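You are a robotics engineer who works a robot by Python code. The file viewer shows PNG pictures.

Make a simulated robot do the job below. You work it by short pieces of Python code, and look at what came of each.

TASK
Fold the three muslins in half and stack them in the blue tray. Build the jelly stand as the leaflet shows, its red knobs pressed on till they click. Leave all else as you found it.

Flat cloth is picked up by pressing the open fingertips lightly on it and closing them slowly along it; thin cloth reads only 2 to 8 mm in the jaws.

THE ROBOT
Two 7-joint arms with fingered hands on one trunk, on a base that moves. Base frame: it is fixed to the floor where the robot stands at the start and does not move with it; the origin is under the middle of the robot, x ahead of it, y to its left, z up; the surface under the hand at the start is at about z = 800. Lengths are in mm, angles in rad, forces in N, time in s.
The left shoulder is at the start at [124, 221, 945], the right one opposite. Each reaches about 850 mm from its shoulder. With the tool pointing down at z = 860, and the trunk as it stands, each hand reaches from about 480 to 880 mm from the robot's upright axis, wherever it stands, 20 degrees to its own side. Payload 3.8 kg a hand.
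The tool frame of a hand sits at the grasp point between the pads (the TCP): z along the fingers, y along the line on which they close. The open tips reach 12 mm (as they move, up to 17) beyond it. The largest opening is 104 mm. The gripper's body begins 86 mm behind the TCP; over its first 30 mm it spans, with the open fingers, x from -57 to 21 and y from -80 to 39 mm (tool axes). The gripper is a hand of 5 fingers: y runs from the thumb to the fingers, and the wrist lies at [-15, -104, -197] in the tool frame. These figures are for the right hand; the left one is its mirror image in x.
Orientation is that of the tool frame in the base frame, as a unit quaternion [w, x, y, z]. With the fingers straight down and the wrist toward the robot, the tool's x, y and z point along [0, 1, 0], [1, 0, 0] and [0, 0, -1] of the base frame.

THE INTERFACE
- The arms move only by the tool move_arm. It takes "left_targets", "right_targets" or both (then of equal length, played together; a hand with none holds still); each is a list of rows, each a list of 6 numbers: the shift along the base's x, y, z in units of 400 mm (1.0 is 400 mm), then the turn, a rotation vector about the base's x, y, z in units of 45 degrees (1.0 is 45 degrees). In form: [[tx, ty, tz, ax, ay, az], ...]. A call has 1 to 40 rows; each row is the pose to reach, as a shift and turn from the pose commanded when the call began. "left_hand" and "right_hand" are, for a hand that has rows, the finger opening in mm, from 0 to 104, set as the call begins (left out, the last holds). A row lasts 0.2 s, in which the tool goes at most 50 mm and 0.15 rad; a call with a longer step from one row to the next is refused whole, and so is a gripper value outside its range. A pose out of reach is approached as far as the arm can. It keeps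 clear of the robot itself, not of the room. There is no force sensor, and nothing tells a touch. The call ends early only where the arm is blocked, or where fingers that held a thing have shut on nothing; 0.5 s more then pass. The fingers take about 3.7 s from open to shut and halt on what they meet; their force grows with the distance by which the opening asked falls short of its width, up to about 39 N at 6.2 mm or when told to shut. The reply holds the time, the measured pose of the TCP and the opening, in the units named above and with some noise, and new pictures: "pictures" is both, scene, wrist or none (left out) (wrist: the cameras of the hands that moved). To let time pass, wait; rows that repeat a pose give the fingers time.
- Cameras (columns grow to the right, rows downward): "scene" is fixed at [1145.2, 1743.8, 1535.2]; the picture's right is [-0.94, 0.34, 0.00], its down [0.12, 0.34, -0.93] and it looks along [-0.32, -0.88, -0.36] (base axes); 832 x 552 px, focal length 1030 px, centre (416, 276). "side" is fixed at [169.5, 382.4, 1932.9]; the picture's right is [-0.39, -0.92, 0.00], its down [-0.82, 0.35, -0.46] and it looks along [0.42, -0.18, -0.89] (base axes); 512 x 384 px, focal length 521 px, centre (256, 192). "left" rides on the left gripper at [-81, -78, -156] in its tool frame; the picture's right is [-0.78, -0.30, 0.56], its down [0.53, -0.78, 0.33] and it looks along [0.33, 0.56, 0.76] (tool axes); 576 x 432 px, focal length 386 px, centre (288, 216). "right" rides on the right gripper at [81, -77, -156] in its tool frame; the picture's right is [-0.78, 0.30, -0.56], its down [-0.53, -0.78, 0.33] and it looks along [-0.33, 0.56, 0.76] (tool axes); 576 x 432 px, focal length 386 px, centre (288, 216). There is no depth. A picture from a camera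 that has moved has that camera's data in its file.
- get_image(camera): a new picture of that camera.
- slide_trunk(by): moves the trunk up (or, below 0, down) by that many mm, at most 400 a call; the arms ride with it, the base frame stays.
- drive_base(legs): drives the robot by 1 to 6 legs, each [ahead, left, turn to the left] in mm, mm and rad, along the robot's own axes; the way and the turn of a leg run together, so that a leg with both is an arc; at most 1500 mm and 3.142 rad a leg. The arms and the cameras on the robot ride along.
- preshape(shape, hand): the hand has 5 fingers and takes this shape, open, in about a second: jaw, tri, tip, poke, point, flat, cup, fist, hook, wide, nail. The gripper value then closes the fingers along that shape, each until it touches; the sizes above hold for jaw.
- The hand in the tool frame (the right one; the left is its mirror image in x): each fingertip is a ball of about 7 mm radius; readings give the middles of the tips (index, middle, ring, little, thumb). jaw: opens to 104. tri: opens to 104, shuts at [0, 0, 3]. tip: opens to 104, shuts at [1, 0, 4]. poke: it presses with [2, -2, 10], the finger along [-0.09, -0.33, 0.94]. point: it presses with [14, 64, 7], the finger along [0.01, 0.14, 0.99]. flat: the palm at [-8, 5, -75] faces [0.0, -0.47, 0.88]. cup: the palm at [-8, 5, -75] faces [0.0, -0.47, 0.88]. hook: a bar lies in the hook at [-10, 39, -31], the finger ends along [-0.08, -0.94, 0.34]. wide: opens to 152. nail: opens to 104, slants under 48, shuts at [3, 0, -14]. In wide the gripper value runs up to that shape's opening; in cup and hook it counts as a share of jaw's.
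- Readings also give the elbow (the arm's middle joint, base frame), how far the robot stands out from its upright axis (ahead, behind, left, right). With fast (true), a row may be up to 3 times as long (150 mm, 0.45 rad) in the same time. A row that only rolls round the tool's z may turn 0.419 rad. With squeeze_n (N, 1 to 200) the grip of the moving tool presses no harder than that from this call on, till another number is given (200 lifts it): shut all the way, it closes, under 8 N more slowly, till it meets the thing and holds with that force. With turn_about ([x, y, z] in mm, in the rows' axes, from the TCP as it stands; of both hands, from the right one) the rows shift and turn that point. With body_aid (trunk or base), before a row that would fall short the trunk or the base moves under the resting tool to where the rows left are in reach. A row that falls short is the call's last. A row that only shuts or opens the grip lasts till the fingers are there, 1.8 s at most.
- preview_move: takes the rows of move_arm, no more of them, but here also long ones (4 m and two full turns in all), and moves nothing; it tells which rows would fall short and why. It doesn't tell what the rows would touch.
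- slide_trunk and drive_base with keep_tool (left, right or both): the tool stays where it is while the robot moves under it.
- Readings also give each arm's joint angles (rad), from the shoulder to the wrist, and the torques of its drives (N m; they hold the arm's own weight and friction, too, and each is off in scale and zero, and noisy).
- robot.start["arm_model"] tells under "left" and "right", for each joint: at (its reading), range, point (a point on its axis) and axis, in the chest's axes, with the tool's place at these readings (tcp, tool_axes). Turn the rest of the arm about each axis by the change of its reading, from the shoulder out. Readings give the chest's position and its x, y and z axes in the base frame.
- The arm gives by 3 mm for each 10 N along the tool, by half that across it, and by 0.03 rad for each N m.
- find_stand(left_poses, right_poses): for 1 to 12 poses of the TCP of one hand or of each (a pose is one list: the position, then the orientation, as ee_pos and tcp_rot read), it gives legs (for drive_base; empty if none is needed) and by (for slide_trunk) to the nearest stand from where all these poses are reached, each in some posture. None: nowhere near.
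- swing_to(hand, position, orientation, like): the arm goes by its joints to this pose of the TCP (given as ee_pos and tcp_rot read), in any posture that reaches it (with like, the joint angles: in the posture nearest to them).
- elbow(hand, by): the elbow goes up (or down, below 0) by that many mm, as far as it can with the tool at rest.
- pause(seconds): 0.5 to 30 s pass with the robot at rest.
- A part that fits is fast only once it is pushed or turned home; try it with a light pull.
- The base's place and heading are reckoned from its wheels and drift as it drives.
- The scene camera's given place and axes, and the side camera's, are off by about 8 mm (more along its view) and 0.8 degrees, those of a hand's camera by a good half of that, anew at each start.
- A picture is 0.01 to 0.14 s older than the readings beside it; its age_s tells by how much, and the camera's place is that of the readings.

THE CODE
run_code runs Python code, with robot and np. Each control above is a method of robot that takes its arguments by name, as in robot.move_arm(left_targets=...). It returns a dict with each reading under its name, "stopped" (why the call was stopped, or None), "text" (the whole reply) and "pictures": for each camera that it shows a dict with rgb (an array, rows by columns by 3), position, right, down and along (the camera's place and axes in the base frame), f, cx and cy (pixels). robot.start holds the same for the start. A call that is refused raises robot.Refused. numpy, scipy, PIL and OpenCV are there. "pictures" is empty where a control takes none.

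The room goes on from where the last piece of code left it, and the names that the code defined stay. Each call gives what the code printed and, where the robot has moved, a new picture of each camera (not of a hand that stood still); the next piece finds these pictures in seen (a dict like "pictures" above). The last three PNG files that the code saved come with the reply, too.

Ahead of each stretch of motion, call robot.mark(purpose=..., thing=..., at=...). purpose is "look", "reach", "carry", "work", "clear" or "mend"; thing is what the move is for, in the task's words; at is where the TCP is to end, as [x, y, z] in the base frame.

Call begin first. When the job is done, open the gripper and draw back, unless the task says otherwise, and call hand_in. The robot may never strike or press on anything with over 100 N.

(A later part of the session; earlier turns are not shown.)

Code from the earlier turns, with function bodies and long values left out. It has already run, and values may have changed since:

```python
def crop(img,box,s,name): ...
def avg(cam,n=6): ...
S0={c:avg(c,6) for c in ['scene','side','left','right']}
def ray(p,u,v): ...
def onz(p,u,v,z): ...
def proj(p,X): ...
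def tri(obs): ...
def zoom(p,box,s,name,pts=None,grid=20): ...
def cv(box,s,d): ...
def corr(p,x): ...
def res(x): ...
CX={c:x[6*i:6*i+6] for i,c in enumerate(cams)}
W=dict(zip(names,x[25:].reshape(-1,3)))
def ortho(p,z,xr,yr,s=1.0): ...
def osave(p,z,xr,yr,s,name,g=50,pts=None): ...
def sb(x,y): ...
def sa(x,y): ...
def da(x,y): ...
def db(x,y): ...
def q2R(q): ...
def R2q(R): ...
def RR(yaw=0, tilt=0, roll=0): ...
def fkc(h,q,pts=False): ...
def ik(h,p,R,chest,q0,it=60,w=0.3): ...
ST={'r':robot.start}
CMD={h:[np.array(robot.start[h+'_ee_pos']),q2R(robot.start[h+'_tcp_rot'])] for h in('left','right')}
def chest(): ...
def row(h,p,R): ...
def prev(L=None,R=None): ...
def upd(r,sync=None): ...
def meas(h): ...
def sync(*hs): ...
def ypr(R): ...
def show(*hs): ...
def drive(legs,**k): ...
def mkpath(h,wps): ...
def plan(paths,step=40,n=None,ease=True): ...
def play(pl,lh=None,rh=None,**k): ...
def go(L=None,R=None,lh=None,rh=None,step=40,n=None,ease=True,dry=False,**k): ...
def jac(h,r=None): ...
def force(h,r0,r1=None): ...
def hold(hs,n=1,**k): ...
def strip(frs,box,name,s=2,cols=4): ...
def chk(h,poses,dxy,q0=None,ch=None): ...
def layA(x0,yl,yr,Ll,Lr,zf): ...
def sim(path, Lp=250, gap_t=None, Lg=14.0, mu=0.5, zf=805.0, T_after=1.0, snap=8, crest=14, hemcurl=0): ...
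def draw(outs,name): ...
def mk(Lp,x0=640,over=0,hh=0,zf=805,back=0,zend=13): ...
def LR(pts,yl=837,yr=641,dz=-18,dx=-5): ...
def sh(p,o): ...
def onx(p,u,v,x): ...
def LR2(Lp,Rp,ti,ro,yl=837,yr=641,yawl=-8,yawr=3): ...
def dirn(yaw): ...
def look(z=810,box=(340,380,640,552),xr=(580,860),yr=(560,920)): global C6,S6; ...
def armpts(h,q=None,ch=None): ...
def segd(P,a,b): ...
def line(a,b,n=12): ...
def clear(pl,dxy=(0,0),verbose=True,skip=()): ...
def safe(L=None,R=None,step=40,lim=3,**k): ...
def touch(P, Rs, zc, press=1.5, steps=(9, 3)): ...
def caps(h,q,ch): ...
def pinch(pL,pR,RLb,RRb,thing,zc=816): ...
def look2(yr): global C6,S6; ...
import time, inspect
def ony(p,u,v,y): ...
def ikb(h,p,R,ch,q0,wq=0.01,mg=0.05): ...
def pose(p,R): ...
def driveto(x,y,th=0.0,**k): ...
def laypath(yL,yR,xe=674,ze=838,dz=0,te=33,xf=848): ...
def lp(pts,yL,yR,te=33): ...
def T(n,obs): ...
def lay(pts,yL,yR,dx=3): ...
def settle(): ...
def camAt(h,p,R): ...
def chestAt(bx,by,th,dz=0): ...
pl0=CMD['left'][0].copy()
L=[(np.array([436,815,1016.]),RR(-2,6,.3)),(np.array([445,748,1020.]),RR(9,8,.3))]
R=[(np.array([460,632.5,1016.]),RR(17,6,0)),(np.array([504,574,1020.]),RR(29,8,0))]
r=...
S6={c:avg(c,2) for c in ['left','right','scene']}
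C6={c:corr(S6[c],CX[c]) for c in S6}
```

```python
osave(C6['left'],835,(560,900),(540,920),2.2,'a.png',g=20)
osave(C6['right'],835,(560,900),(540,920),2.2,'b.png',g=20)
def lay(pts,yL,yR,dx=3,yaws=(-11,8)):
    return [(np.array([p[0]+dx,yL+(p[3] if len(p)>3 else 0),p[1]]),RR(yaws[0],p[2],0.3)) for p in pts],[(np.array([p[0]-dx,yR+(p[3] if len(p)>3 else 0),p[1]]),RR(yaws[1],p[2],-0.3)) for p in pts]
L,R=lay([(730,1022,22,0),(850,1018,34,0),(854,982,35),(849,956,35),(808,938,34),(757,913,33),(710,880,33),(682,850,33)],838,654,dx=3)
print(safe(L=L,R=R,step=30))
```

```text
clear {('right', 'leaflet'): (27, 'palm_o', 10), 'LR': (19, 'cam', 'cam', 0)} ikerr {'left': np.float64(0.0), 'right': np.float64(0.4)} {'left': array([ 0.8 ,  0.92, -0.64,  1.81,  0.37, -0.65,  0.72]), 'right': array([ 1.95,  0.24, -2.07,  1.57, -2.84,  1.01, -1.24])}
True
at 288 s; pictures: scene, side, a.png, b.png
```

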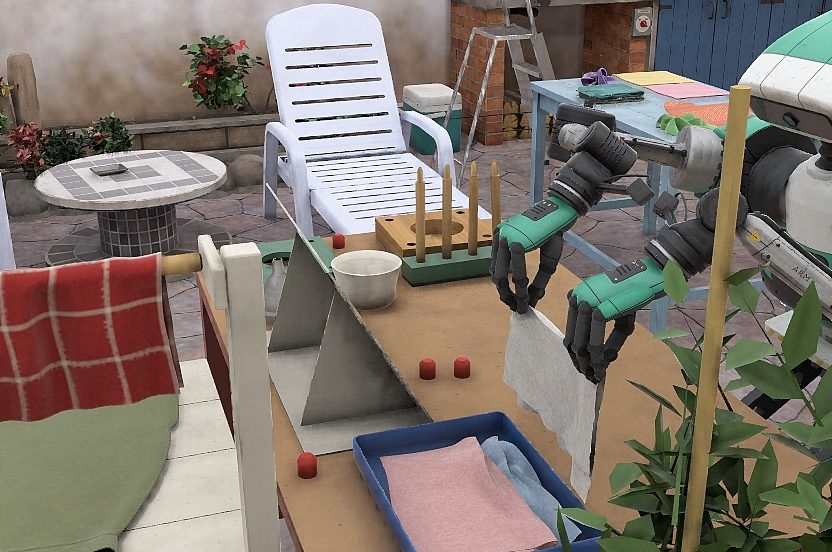

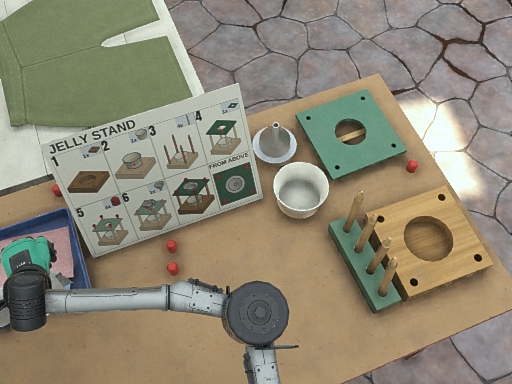

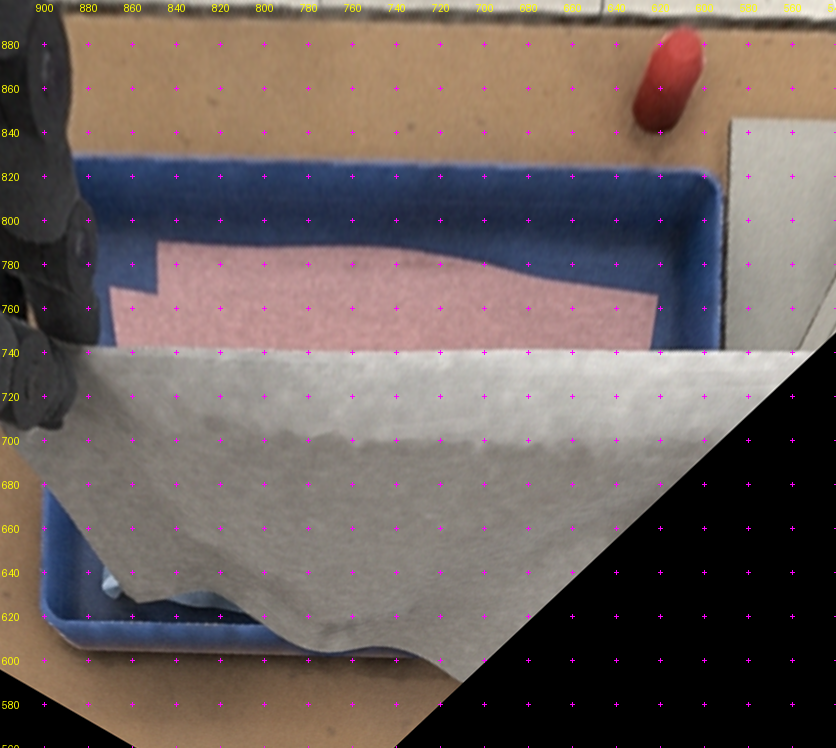

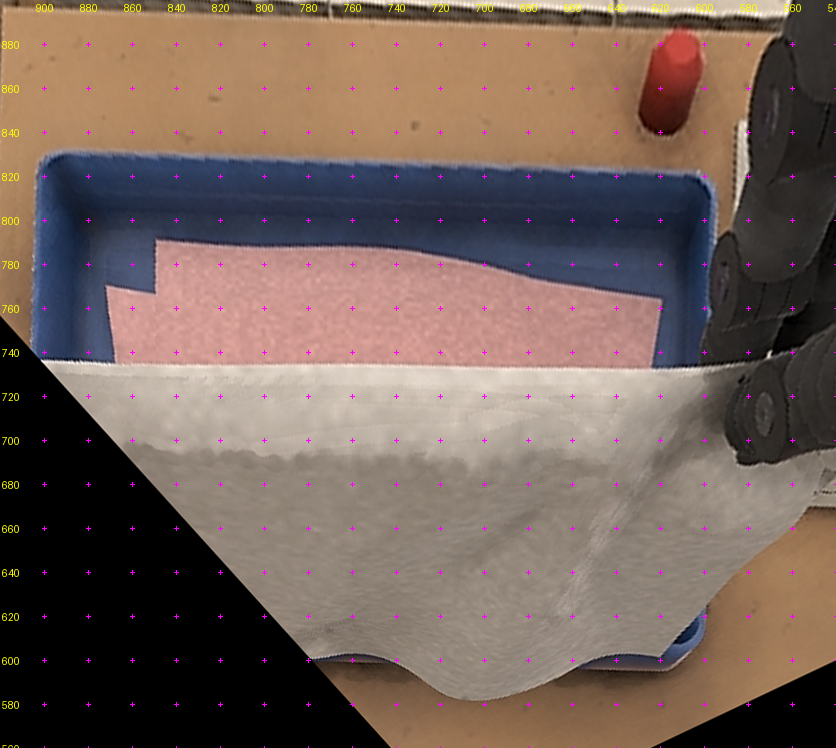

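```python
L,R=lay([(730,1022,22,0),(855,1016,35,0)],842,658,dx=3)
if safe(L=L,R=R,step=32):
    r=go(L=L,R=R,step=32); show()
time.sleep(1.5)
S6={c:avg(c,2) for c in ['scene','left','right']}; C6={c:corr(S6[c],CX[c]) for c in S6}
zoom(S6['scene'],(290,300,470,552),4.5,'a.png',grid=20)
osave(C6['right'],868,(780,920),(580,900),2.5,'b.png',g=20)
```

```text
clear {('right', 'leaflet'): (47, 'palm_o', 8), 'LR': (19, 'cam', 'cam', 0)} ikerr {'left': np.float64(0.0), 'right': np.float64(3.3)} {'left': array([ 1.55,  0.47, -0.77,  0.89,  0.86, -0.66,  0.07]), 'right': array([ 1.89, -0.29, -1.65,  0.19, -2.14,  0.49, -2.42])}
right hand would fall short: row 9 (row 9: the arm is stretched; short by 3.0 mm and 0.0 rad; the last pose is in reach with the trunk moved by -50.0 mm; with body_aid the robot looks for a place from which the rows are in reach)
left fingertips at the last pose, as now bent (base frame): [[859.0, 836.0, 1015.0], [861.0, 852.0, 1013.0], [862.0, 869.0, 1017.0], [860.0, 885.0, 1028.0], [848.0, 842.0, 1007.0]]
right fingertips at the last pose, as now bent (base frame): [[855.0, 664.0, 1014.0], [860.0, 648.0, 1015.0], [856.0, 630.0, 1016.0], [853.0, 615.0, 1027.0], [845.0, 657.0, 1007.0]]
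at 288 s; pictures: scene, side, a.png, b.png
```

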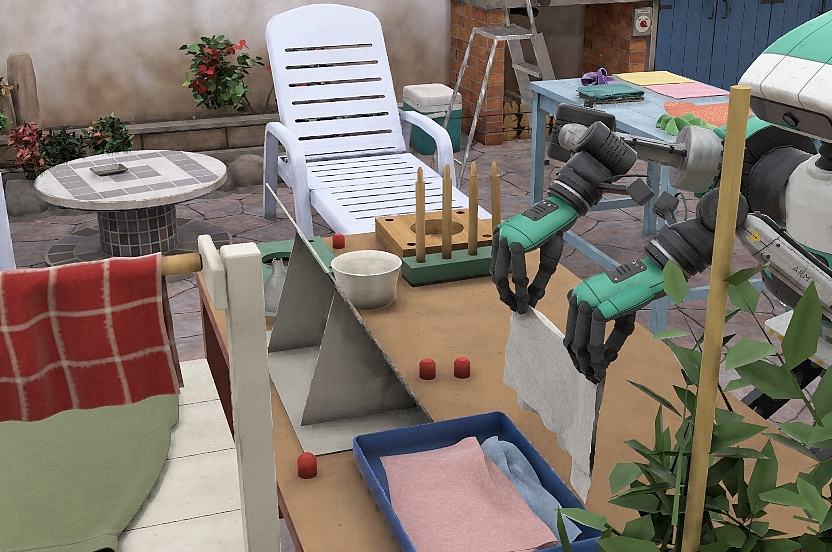

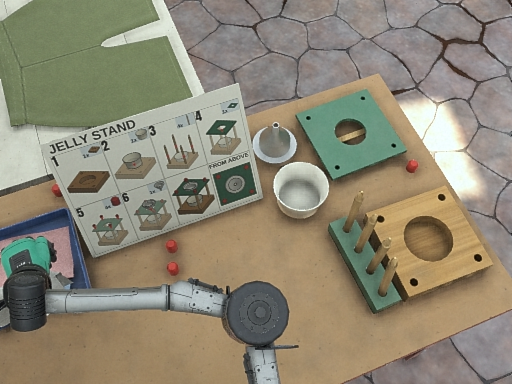

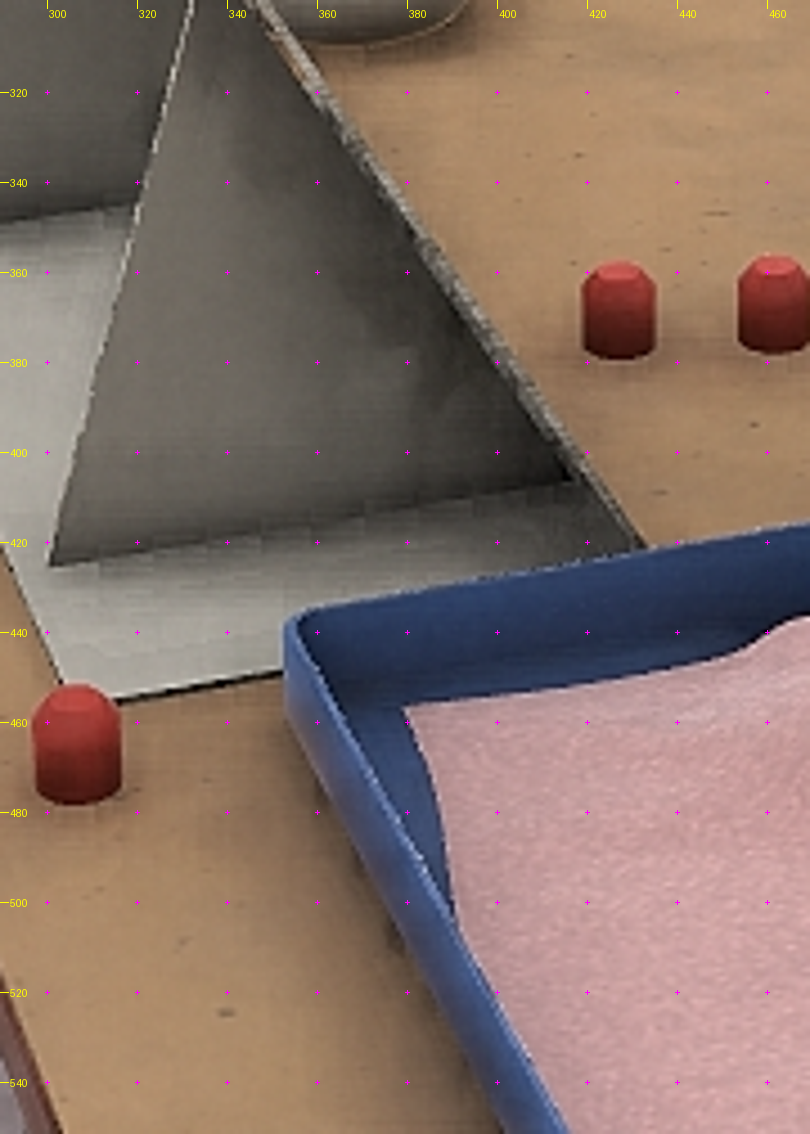

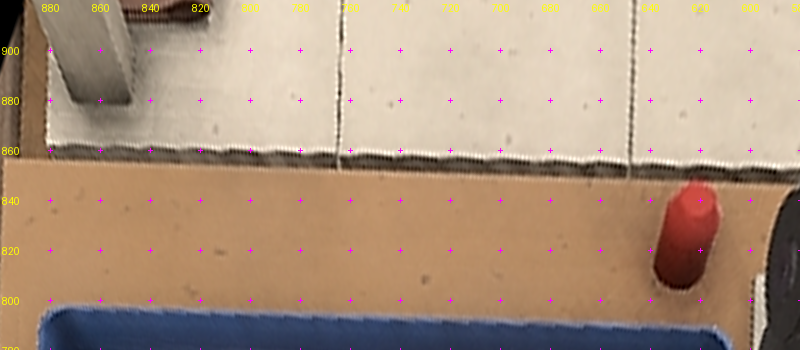

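```python
YW=(-11,11)
L,R=lay([(730,1022,24,0),(853,1014,39,0)],840,656,dx=3,yaws=YW)
if safe(L=L,R=R,step=32):
    r=go(L=L,R=R,step=32); show()
    time.sleep(1.5)
    S6={c:avg(c,2) for c in ['scene','left','right']}; C6={c:corr(S6[c],CX[c]) for c in S6}
    zoom(S6['scene'],(290,300,470,552),4.5,'a.png',grid=20)
```

```text
clear {('right', 'leaflet'): (43, 'palm_o', 8), 'LR': (20, 'cam', 'cam', 0)} ikerr {'left': np.float64(0.0), 'right': np.float64(0.0)} {'left': array([ 1.49,  0.51, -0.77,  0.98,  0.81, -0.58,  0.14]), 'right': array([ 1.9 , -0.1 , -1.73,  0.52, -2.37,  0.47, -2.09])}
left [ 855.2  838.8 1013.8] ypr [-10.9  39.1   0.3] gap 0.0 dev [-0.8 -1.2 -0.2] q [1.48, 0.508, -0.756, 0.986, 0.794, -0.59, 0.141] tq [16.04, 2.51, 9.91, 4.4, -0.68, 0.76, -0.08] elbow [346.0, 953.1, 1008.0]
right [ 850.4  656.3 1014. ] ypr [11.2 39.1 -0.3] gap 0.0 dev [0.4 0.3 0. ] q [1.861, -0.094, -1.583, 0.527, -2.471, 0.492, -2.159] tq [18.78, 2.25, 3.62, -1.62, -0.57, -0.31, -0.33] elbow [362.9, 443.0, 1088.0]
base [5.0, 613.1, -0.026] chest [41.4, 615.4, 1080.5] t 290.1
at 292 s; pictures: scene, right, left, side, a.png
```

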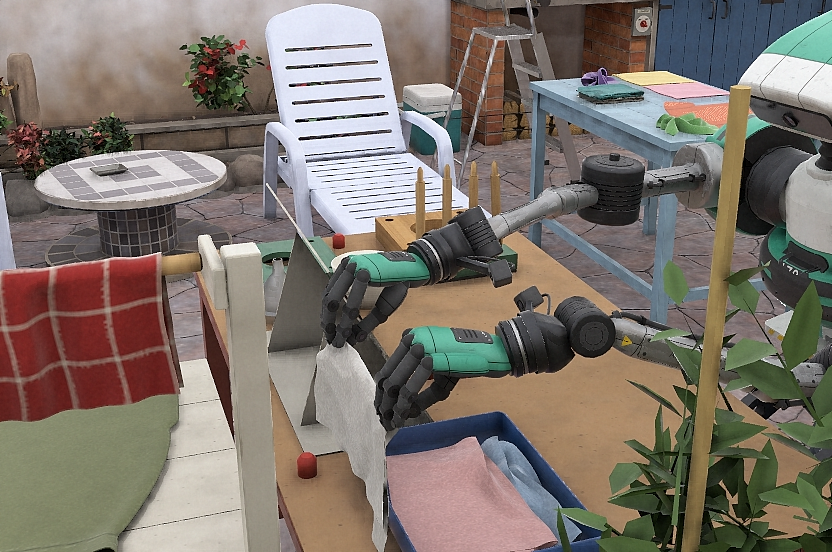

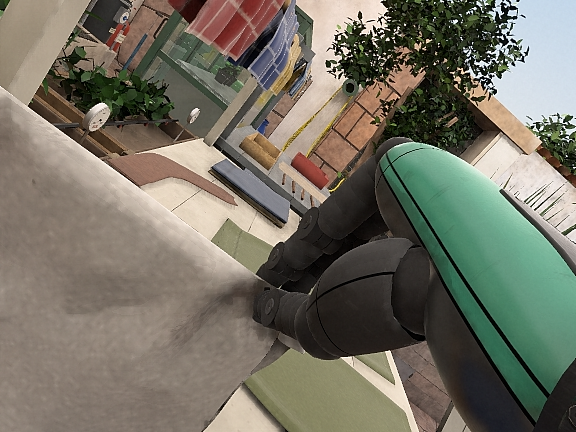

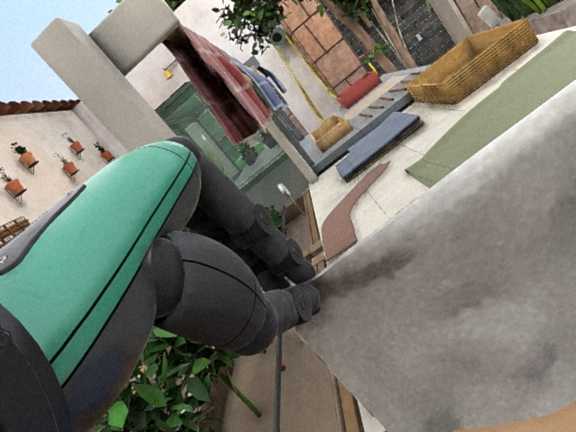

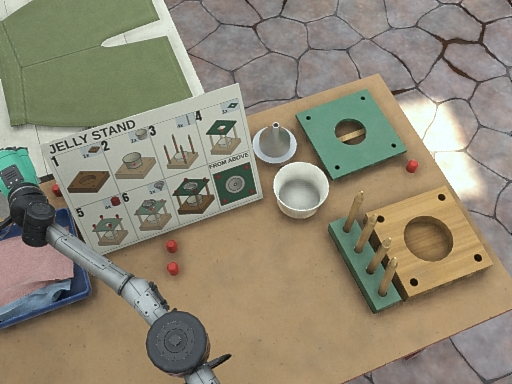

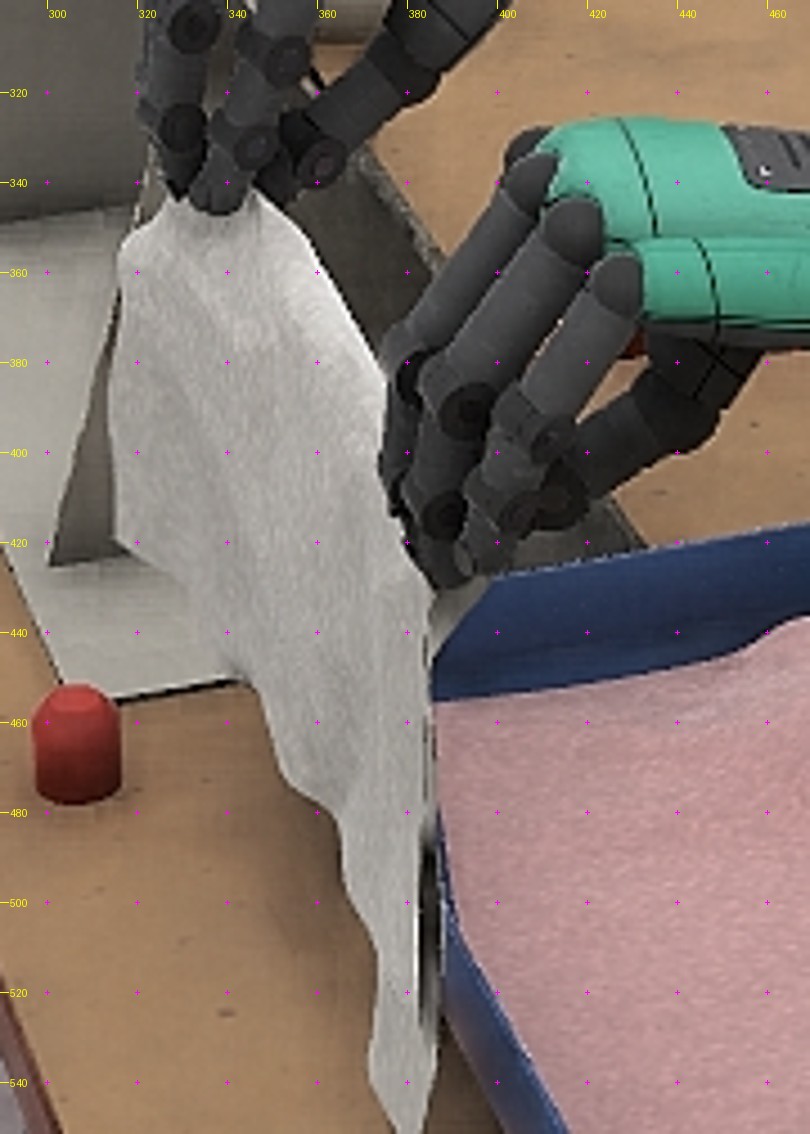

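```python
L,R=lay([(854,982,39),(849,957,38),(808,938,35),(757,913,33),(710,880,33),(681,850,33)],840,656,dx=3,yaws=YW)
robot.mark(purpose='work',thing='white muslin',at=[678,656,850])
if safe(L=L,R=R,step=20):
    r=go(L=L,R=R,step=20); show()
time.sleep(1)
look(z=815,box=(340,330,640,552),xr=(600,860),yr=(580,920))
```

```text
clear {('right', 'leaflet'): (26, 'palm_o', 3), 'LR': (43, 'cam', 'cam', 13)} ikerr {'left': np.float64(0.0), 'right': np.float64(9.4)} {'left': array([ 0.78,  0.91, -0.61,  1.82,  0.38, -0.65,  0.69]), 'right': array([ 1.97,  0.25, -2.1 ,  1.58, -2.84,  0.95, -1.22])}
left [683.9 839.7 851.5] ypr [-10.7  33.2   0.6] gap 0.0 dev [-0.1 -0.3  1.5] q [0.766, 0.899, -0.599, 1.819, 0.365, -0.66, 0.695] tq [10.04, 3.5, 11.62, 4.02, -0.49, 0.49, -0.08] elbow [210.2, 1051.0, 917.9]
right [677.9 655.8 850. ] ypr [10.9 33.1 -0.4] gap 0.0 dev [-0.1 -0.2  0. ] q [1.97, 0.244, -2.103, 1.578, -2.862, 0.948, -1.22] tq [15.24, 0.99, 7.13, -2.25, -0.69, 0.43, -0.28] elbow [361.1, 340.9, 1107.0]
base [5.1, 613.1, -0.026] chest [40.4, 614.9, 1082.0] t 295.3
at 295 s; pictures: scene, right, left, side, a.png, b.png, c.png
```

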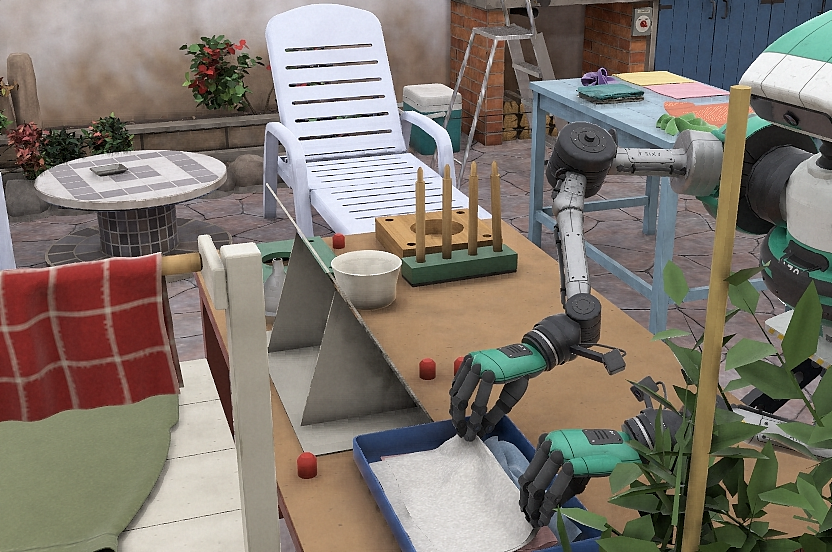

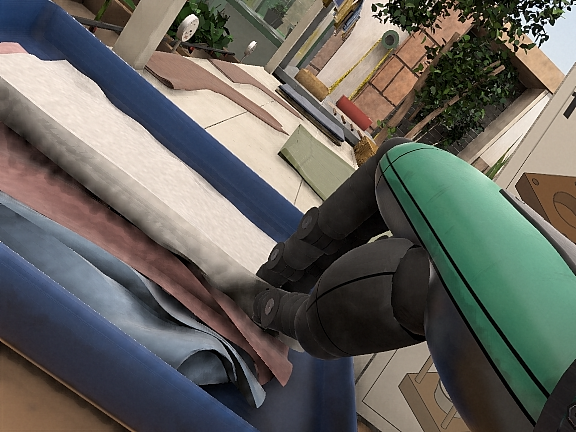

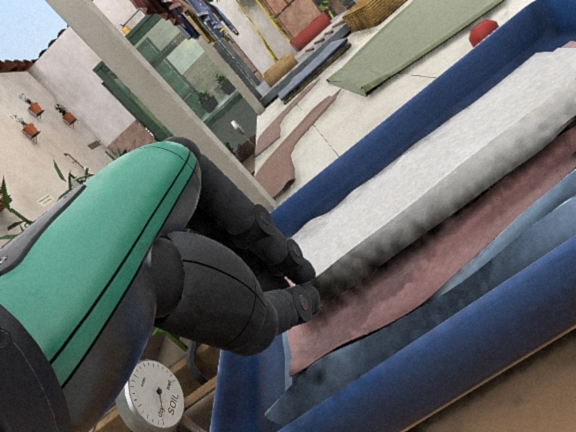

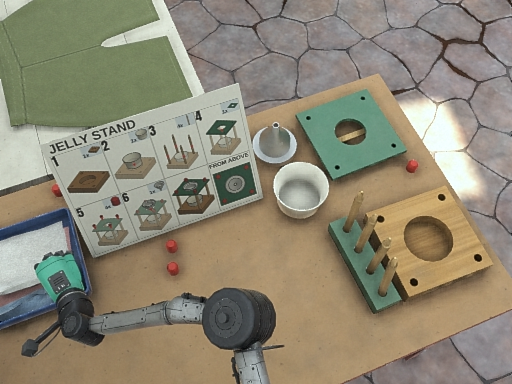

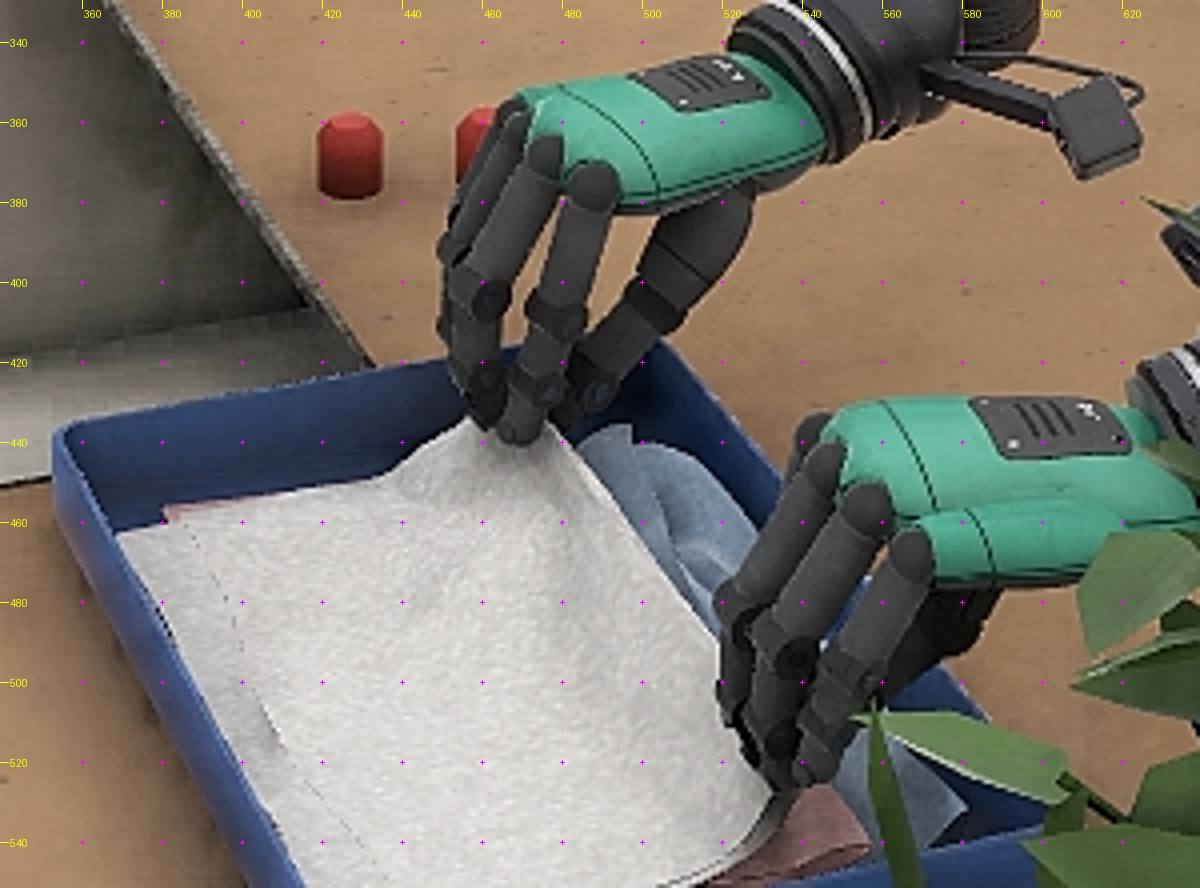

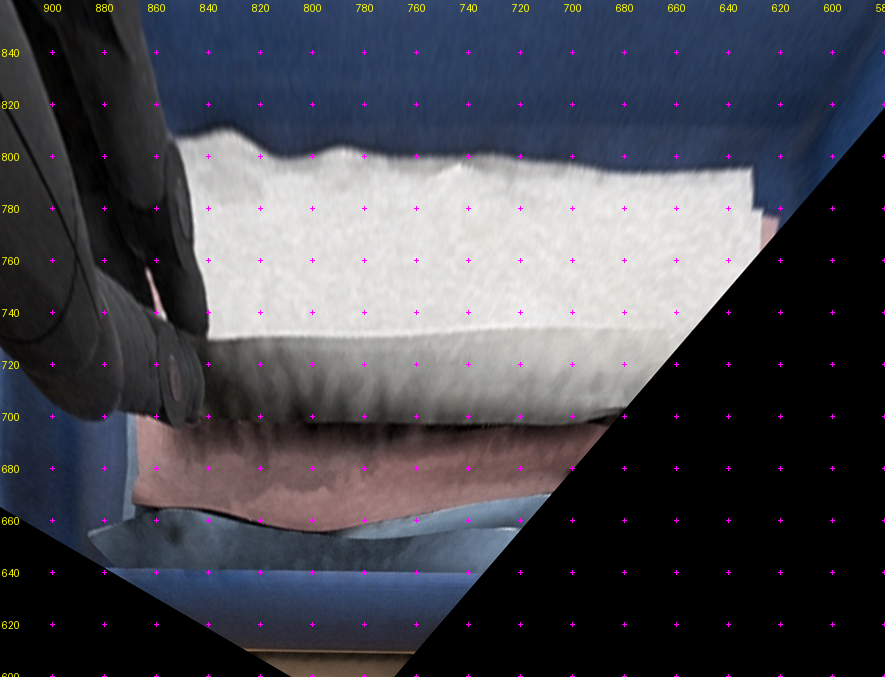

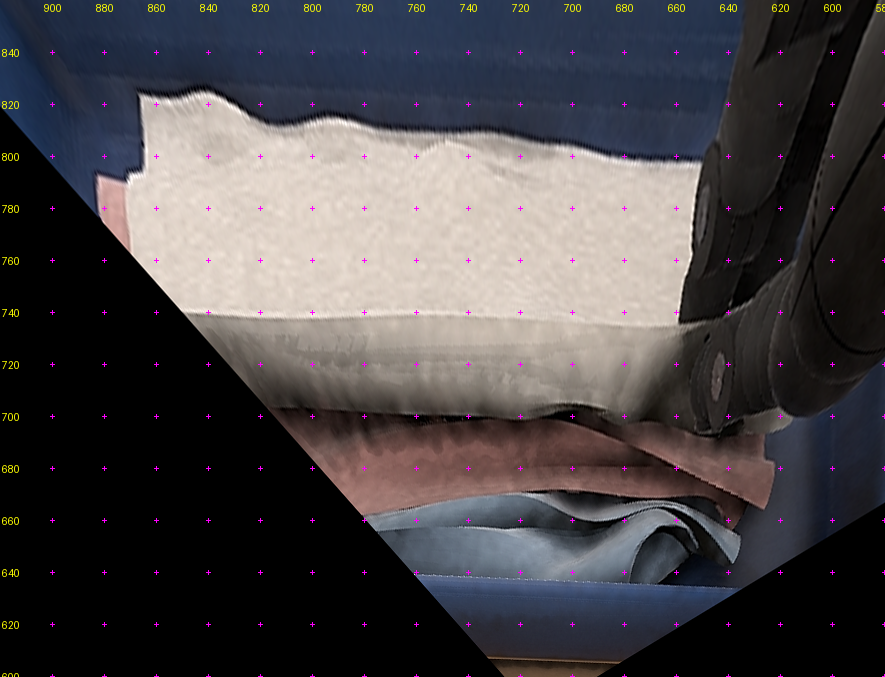

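```python
L,R=lay([(672,839,33)],840,656,dx=3,yaws=YW)
r=go(L=L,R=R,n=2)
if not r['stopped']:
    robot.mark(purpose='clear',thing='white muslin',at=[607,650,945])
    r=hold(['left','right'],1,lh=22,rh=22)
    L,R=lay([(667,855,33),(650,890,27),(610,948,12)],840,654,yaws=(-11,8))
    r=go(L=L,R=R,step=22); show()
time.sleep(1)
look(z=815,box=(340,330,640,552),xr=(600,860),yr=(580,920))
```

```text
left [612.9 840.2 948.1] ypr [-10.9  11.9   0.4] gap 21.0 dev [-0.1  0.2  0.1] q [1.119, 0.988, -0.606, 1.962, 0.906, -1.295, 0.532] tq [10.84, 2.47, 11.23, 1.94, -0.45, 0.46, -0.03] elbow [242.0, 1065.9, 979.9]
right [606.4 653.8 948.7] ypr [ 7.9 12.  -0. ] gap 21.6 dev [-0.6 -0.2  0.7] q [2.332, 0.278, -2.011, 1.698, -1.988, 0.993, -1.66] tq [13.6, 1.54, 6.85, -3.46, -0.81, -0.26, -0.16] elbow [328.0, 333.0, 1206.0]
base [5.1, 613.1, -0.026] chest [41.2, 615.4, 1080.8] t 299.7
at 300 s; pictures: scene, right, left, side, a.png, b.png, c.png
```

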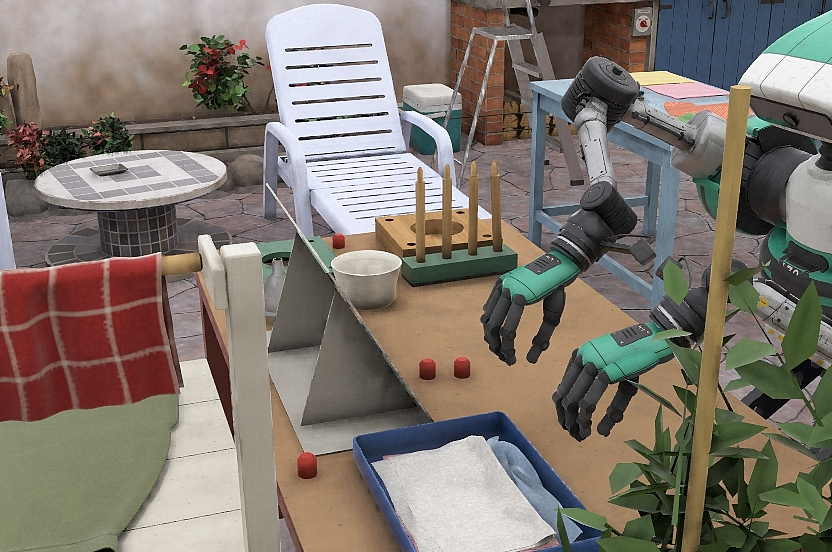

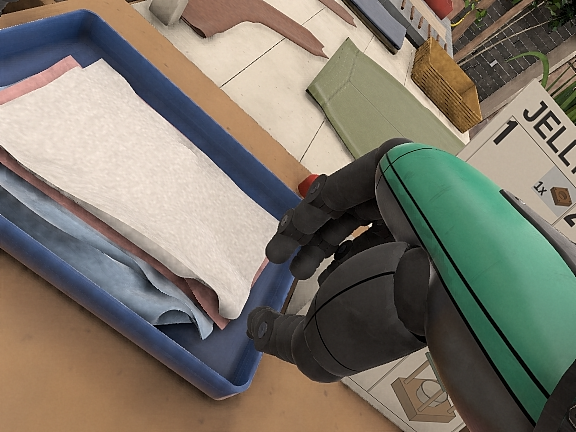

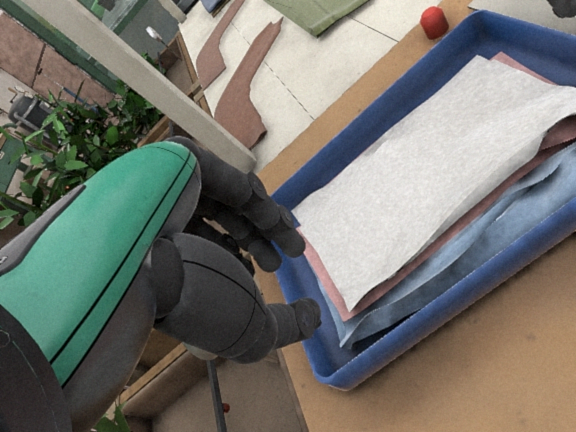

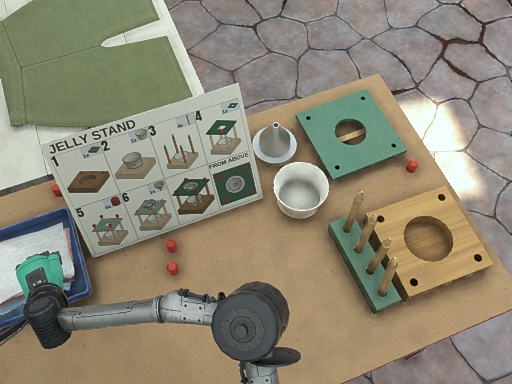

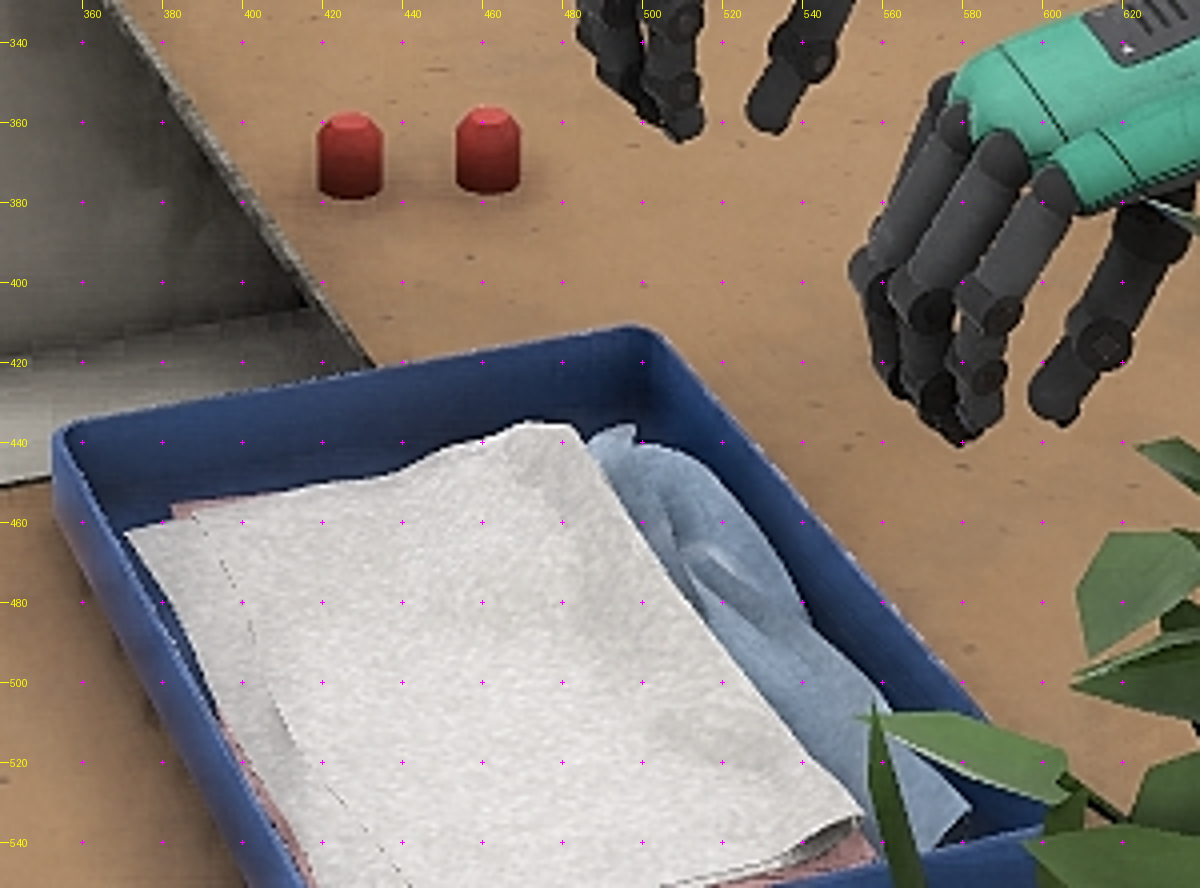

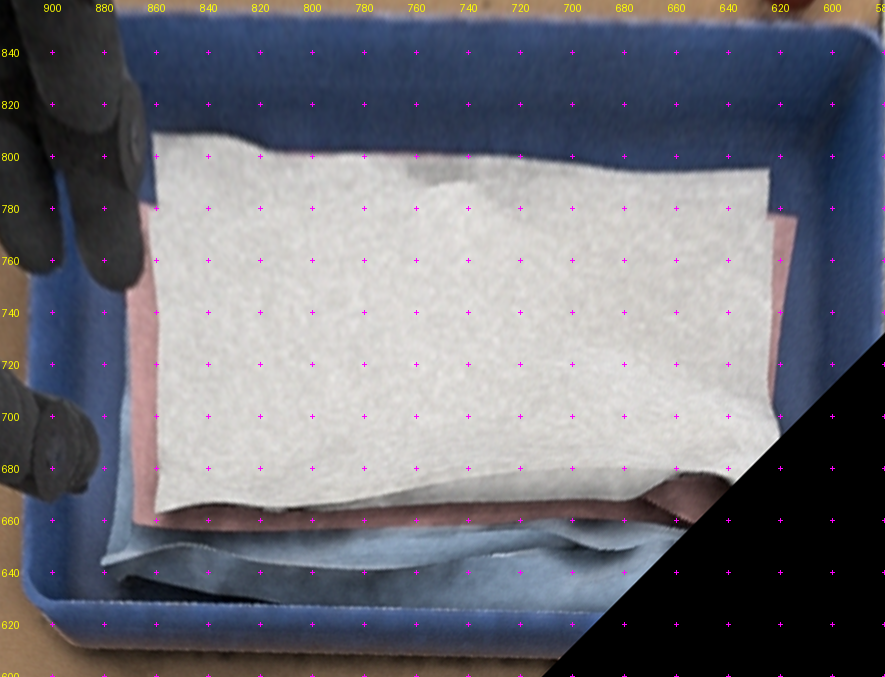

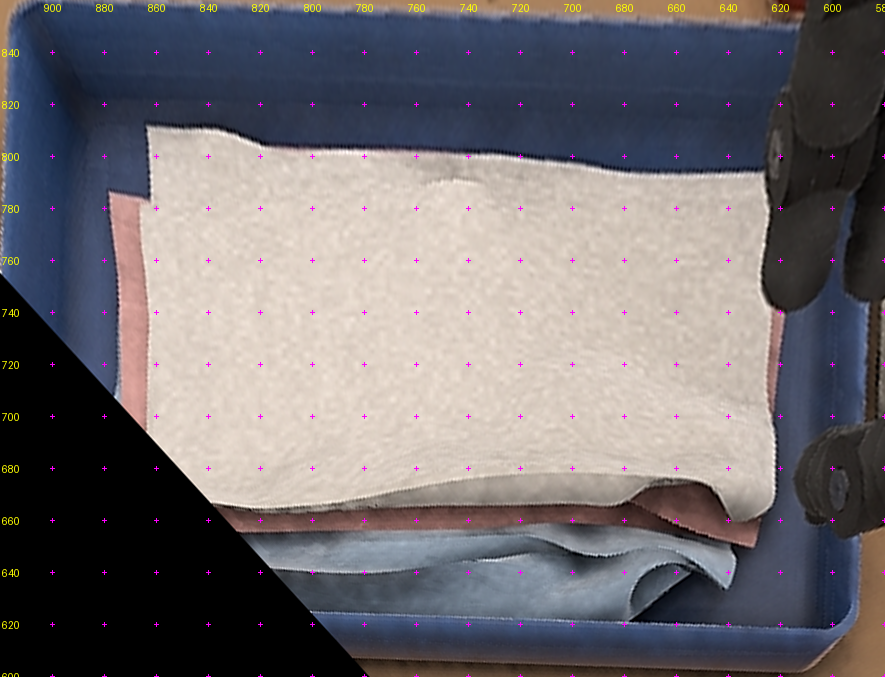

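```python
show()
sd=corr(avg('side',8),CX['side']); sc=corr(avg('scene',8),CX['scene'])
zoom(sd,(240,70,512,330),4.2,'a.png',grid=20)
zoom(sc,(250,140,540,330),4.4,'b.png',grid=20)
zoom(S0['left'],(40,0,500,290),2.8,'c.png',grid=0)
print({k:np.round(v,1).tolist() for k,v in W.items()}); print({k:np.round(v,4).tolist() for k,v in CX.items()})
```

```text
left [612.9 840.2 948.1] ypr [-10.9  11.9   0.4] gap 21.0 dev [-0.1  0.2  0.1] q [1.119, 0.988, -0.606, 1.962, 0.906, -1.295, 0.532] tq [10.84, 2.47, 11.23, 1.94, -0.45, 0.46, -0.03] elbow [242.0, 1065.9, 979.9]
right [606.4 653.8 948.7] ypr [ 7.9 12.  -0. ] gap 21.6 dev [-0.6 -0.2  0.7] q [2.332, 0.278, -2.011, 1.698, -1.988, 0.993, -1.66] tq [13.6, 1.54, 6.85, -3.46, -0.81, -0.26, -0.16] elbow [328.0, 333.0, 1206.0]
base [5.1, 613.1, -0.026] chest [41.2, 615.4, 1080.8] t 299.7
{'b_fl': [553.8, 303.3, 798.0], 'b_fr': [543.4, 50.7, 797.9], 'b_nr': [240.9, 65.8, 797.6], 'bh_fl': [504.9, -72.6, 843.1], 'bh_fr': [497.5, -232.5, 843.1], 'bh_nl': [345.6, -65.0, 843.2], 'bh_nr': [338.1, -224.9, 843.1], 'fun': [801.9, 59.1, 898.1], 'k1': [644.1, 389.9, 825.4], 'k2': [592.4, 404.7, 825.4], 'k4': [610.6, -229.9, 825.6], 'k_fl': [560.0, 593.3, 797.9], 'k_fr': [551.0, 340.2, 798.0], 'lf_r': [676.4, 146.0, 807.1], 'p1': [511.4, 9.6, 1023.0], 'p2': [456.2, 10.2, 1022.9], 'p4': [348.7, 11.3, 1023.3], 'pc_fl': [855.9, -25.7, 825.4], 'pc_fr': [858.4, -234.4, 825.6], 'pc_nl': [646.3, -26.5, 825.5], 'pc_nr': [649.7, -234.7, 825.4], 'ph_fl': [833.3, -50.5, 825.5], 'ph_fr': [834.2, -210.4, 825.5], 'ph_nl': [673.8, -51.1, 825.5], 'ph_nr': [674.7, -211.1, 825.6], 'w_fr': [558.5, 631.8, 798.1], 'k3': [889.5, 594.0, 825.5], 't_nr': [611.2, 587.9, 831.2], 't_fr': [820.5, 584.3, 831.6], 't_nl': [620.9, 892.6, 831.4], 't_fl': [830.2, 889.0, 831.8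]}
{'scene': [-3.5518, -0.9992, 3.2431, -0.0054, -0.006, 0.0079], 'side': [-4.8076, -0.7554, -3.3006, -0.0007, 0.004, -0.0003], 'left': [0.5426, 3.3212, -2.2967, -0.007, 0.0, 0.0004], 'right': [0.8744, -0.1218, 2.3981, 0.0077, -0.0035, 0.0004]}
at 300 s; pictures: a.png, b.png, c.png
```

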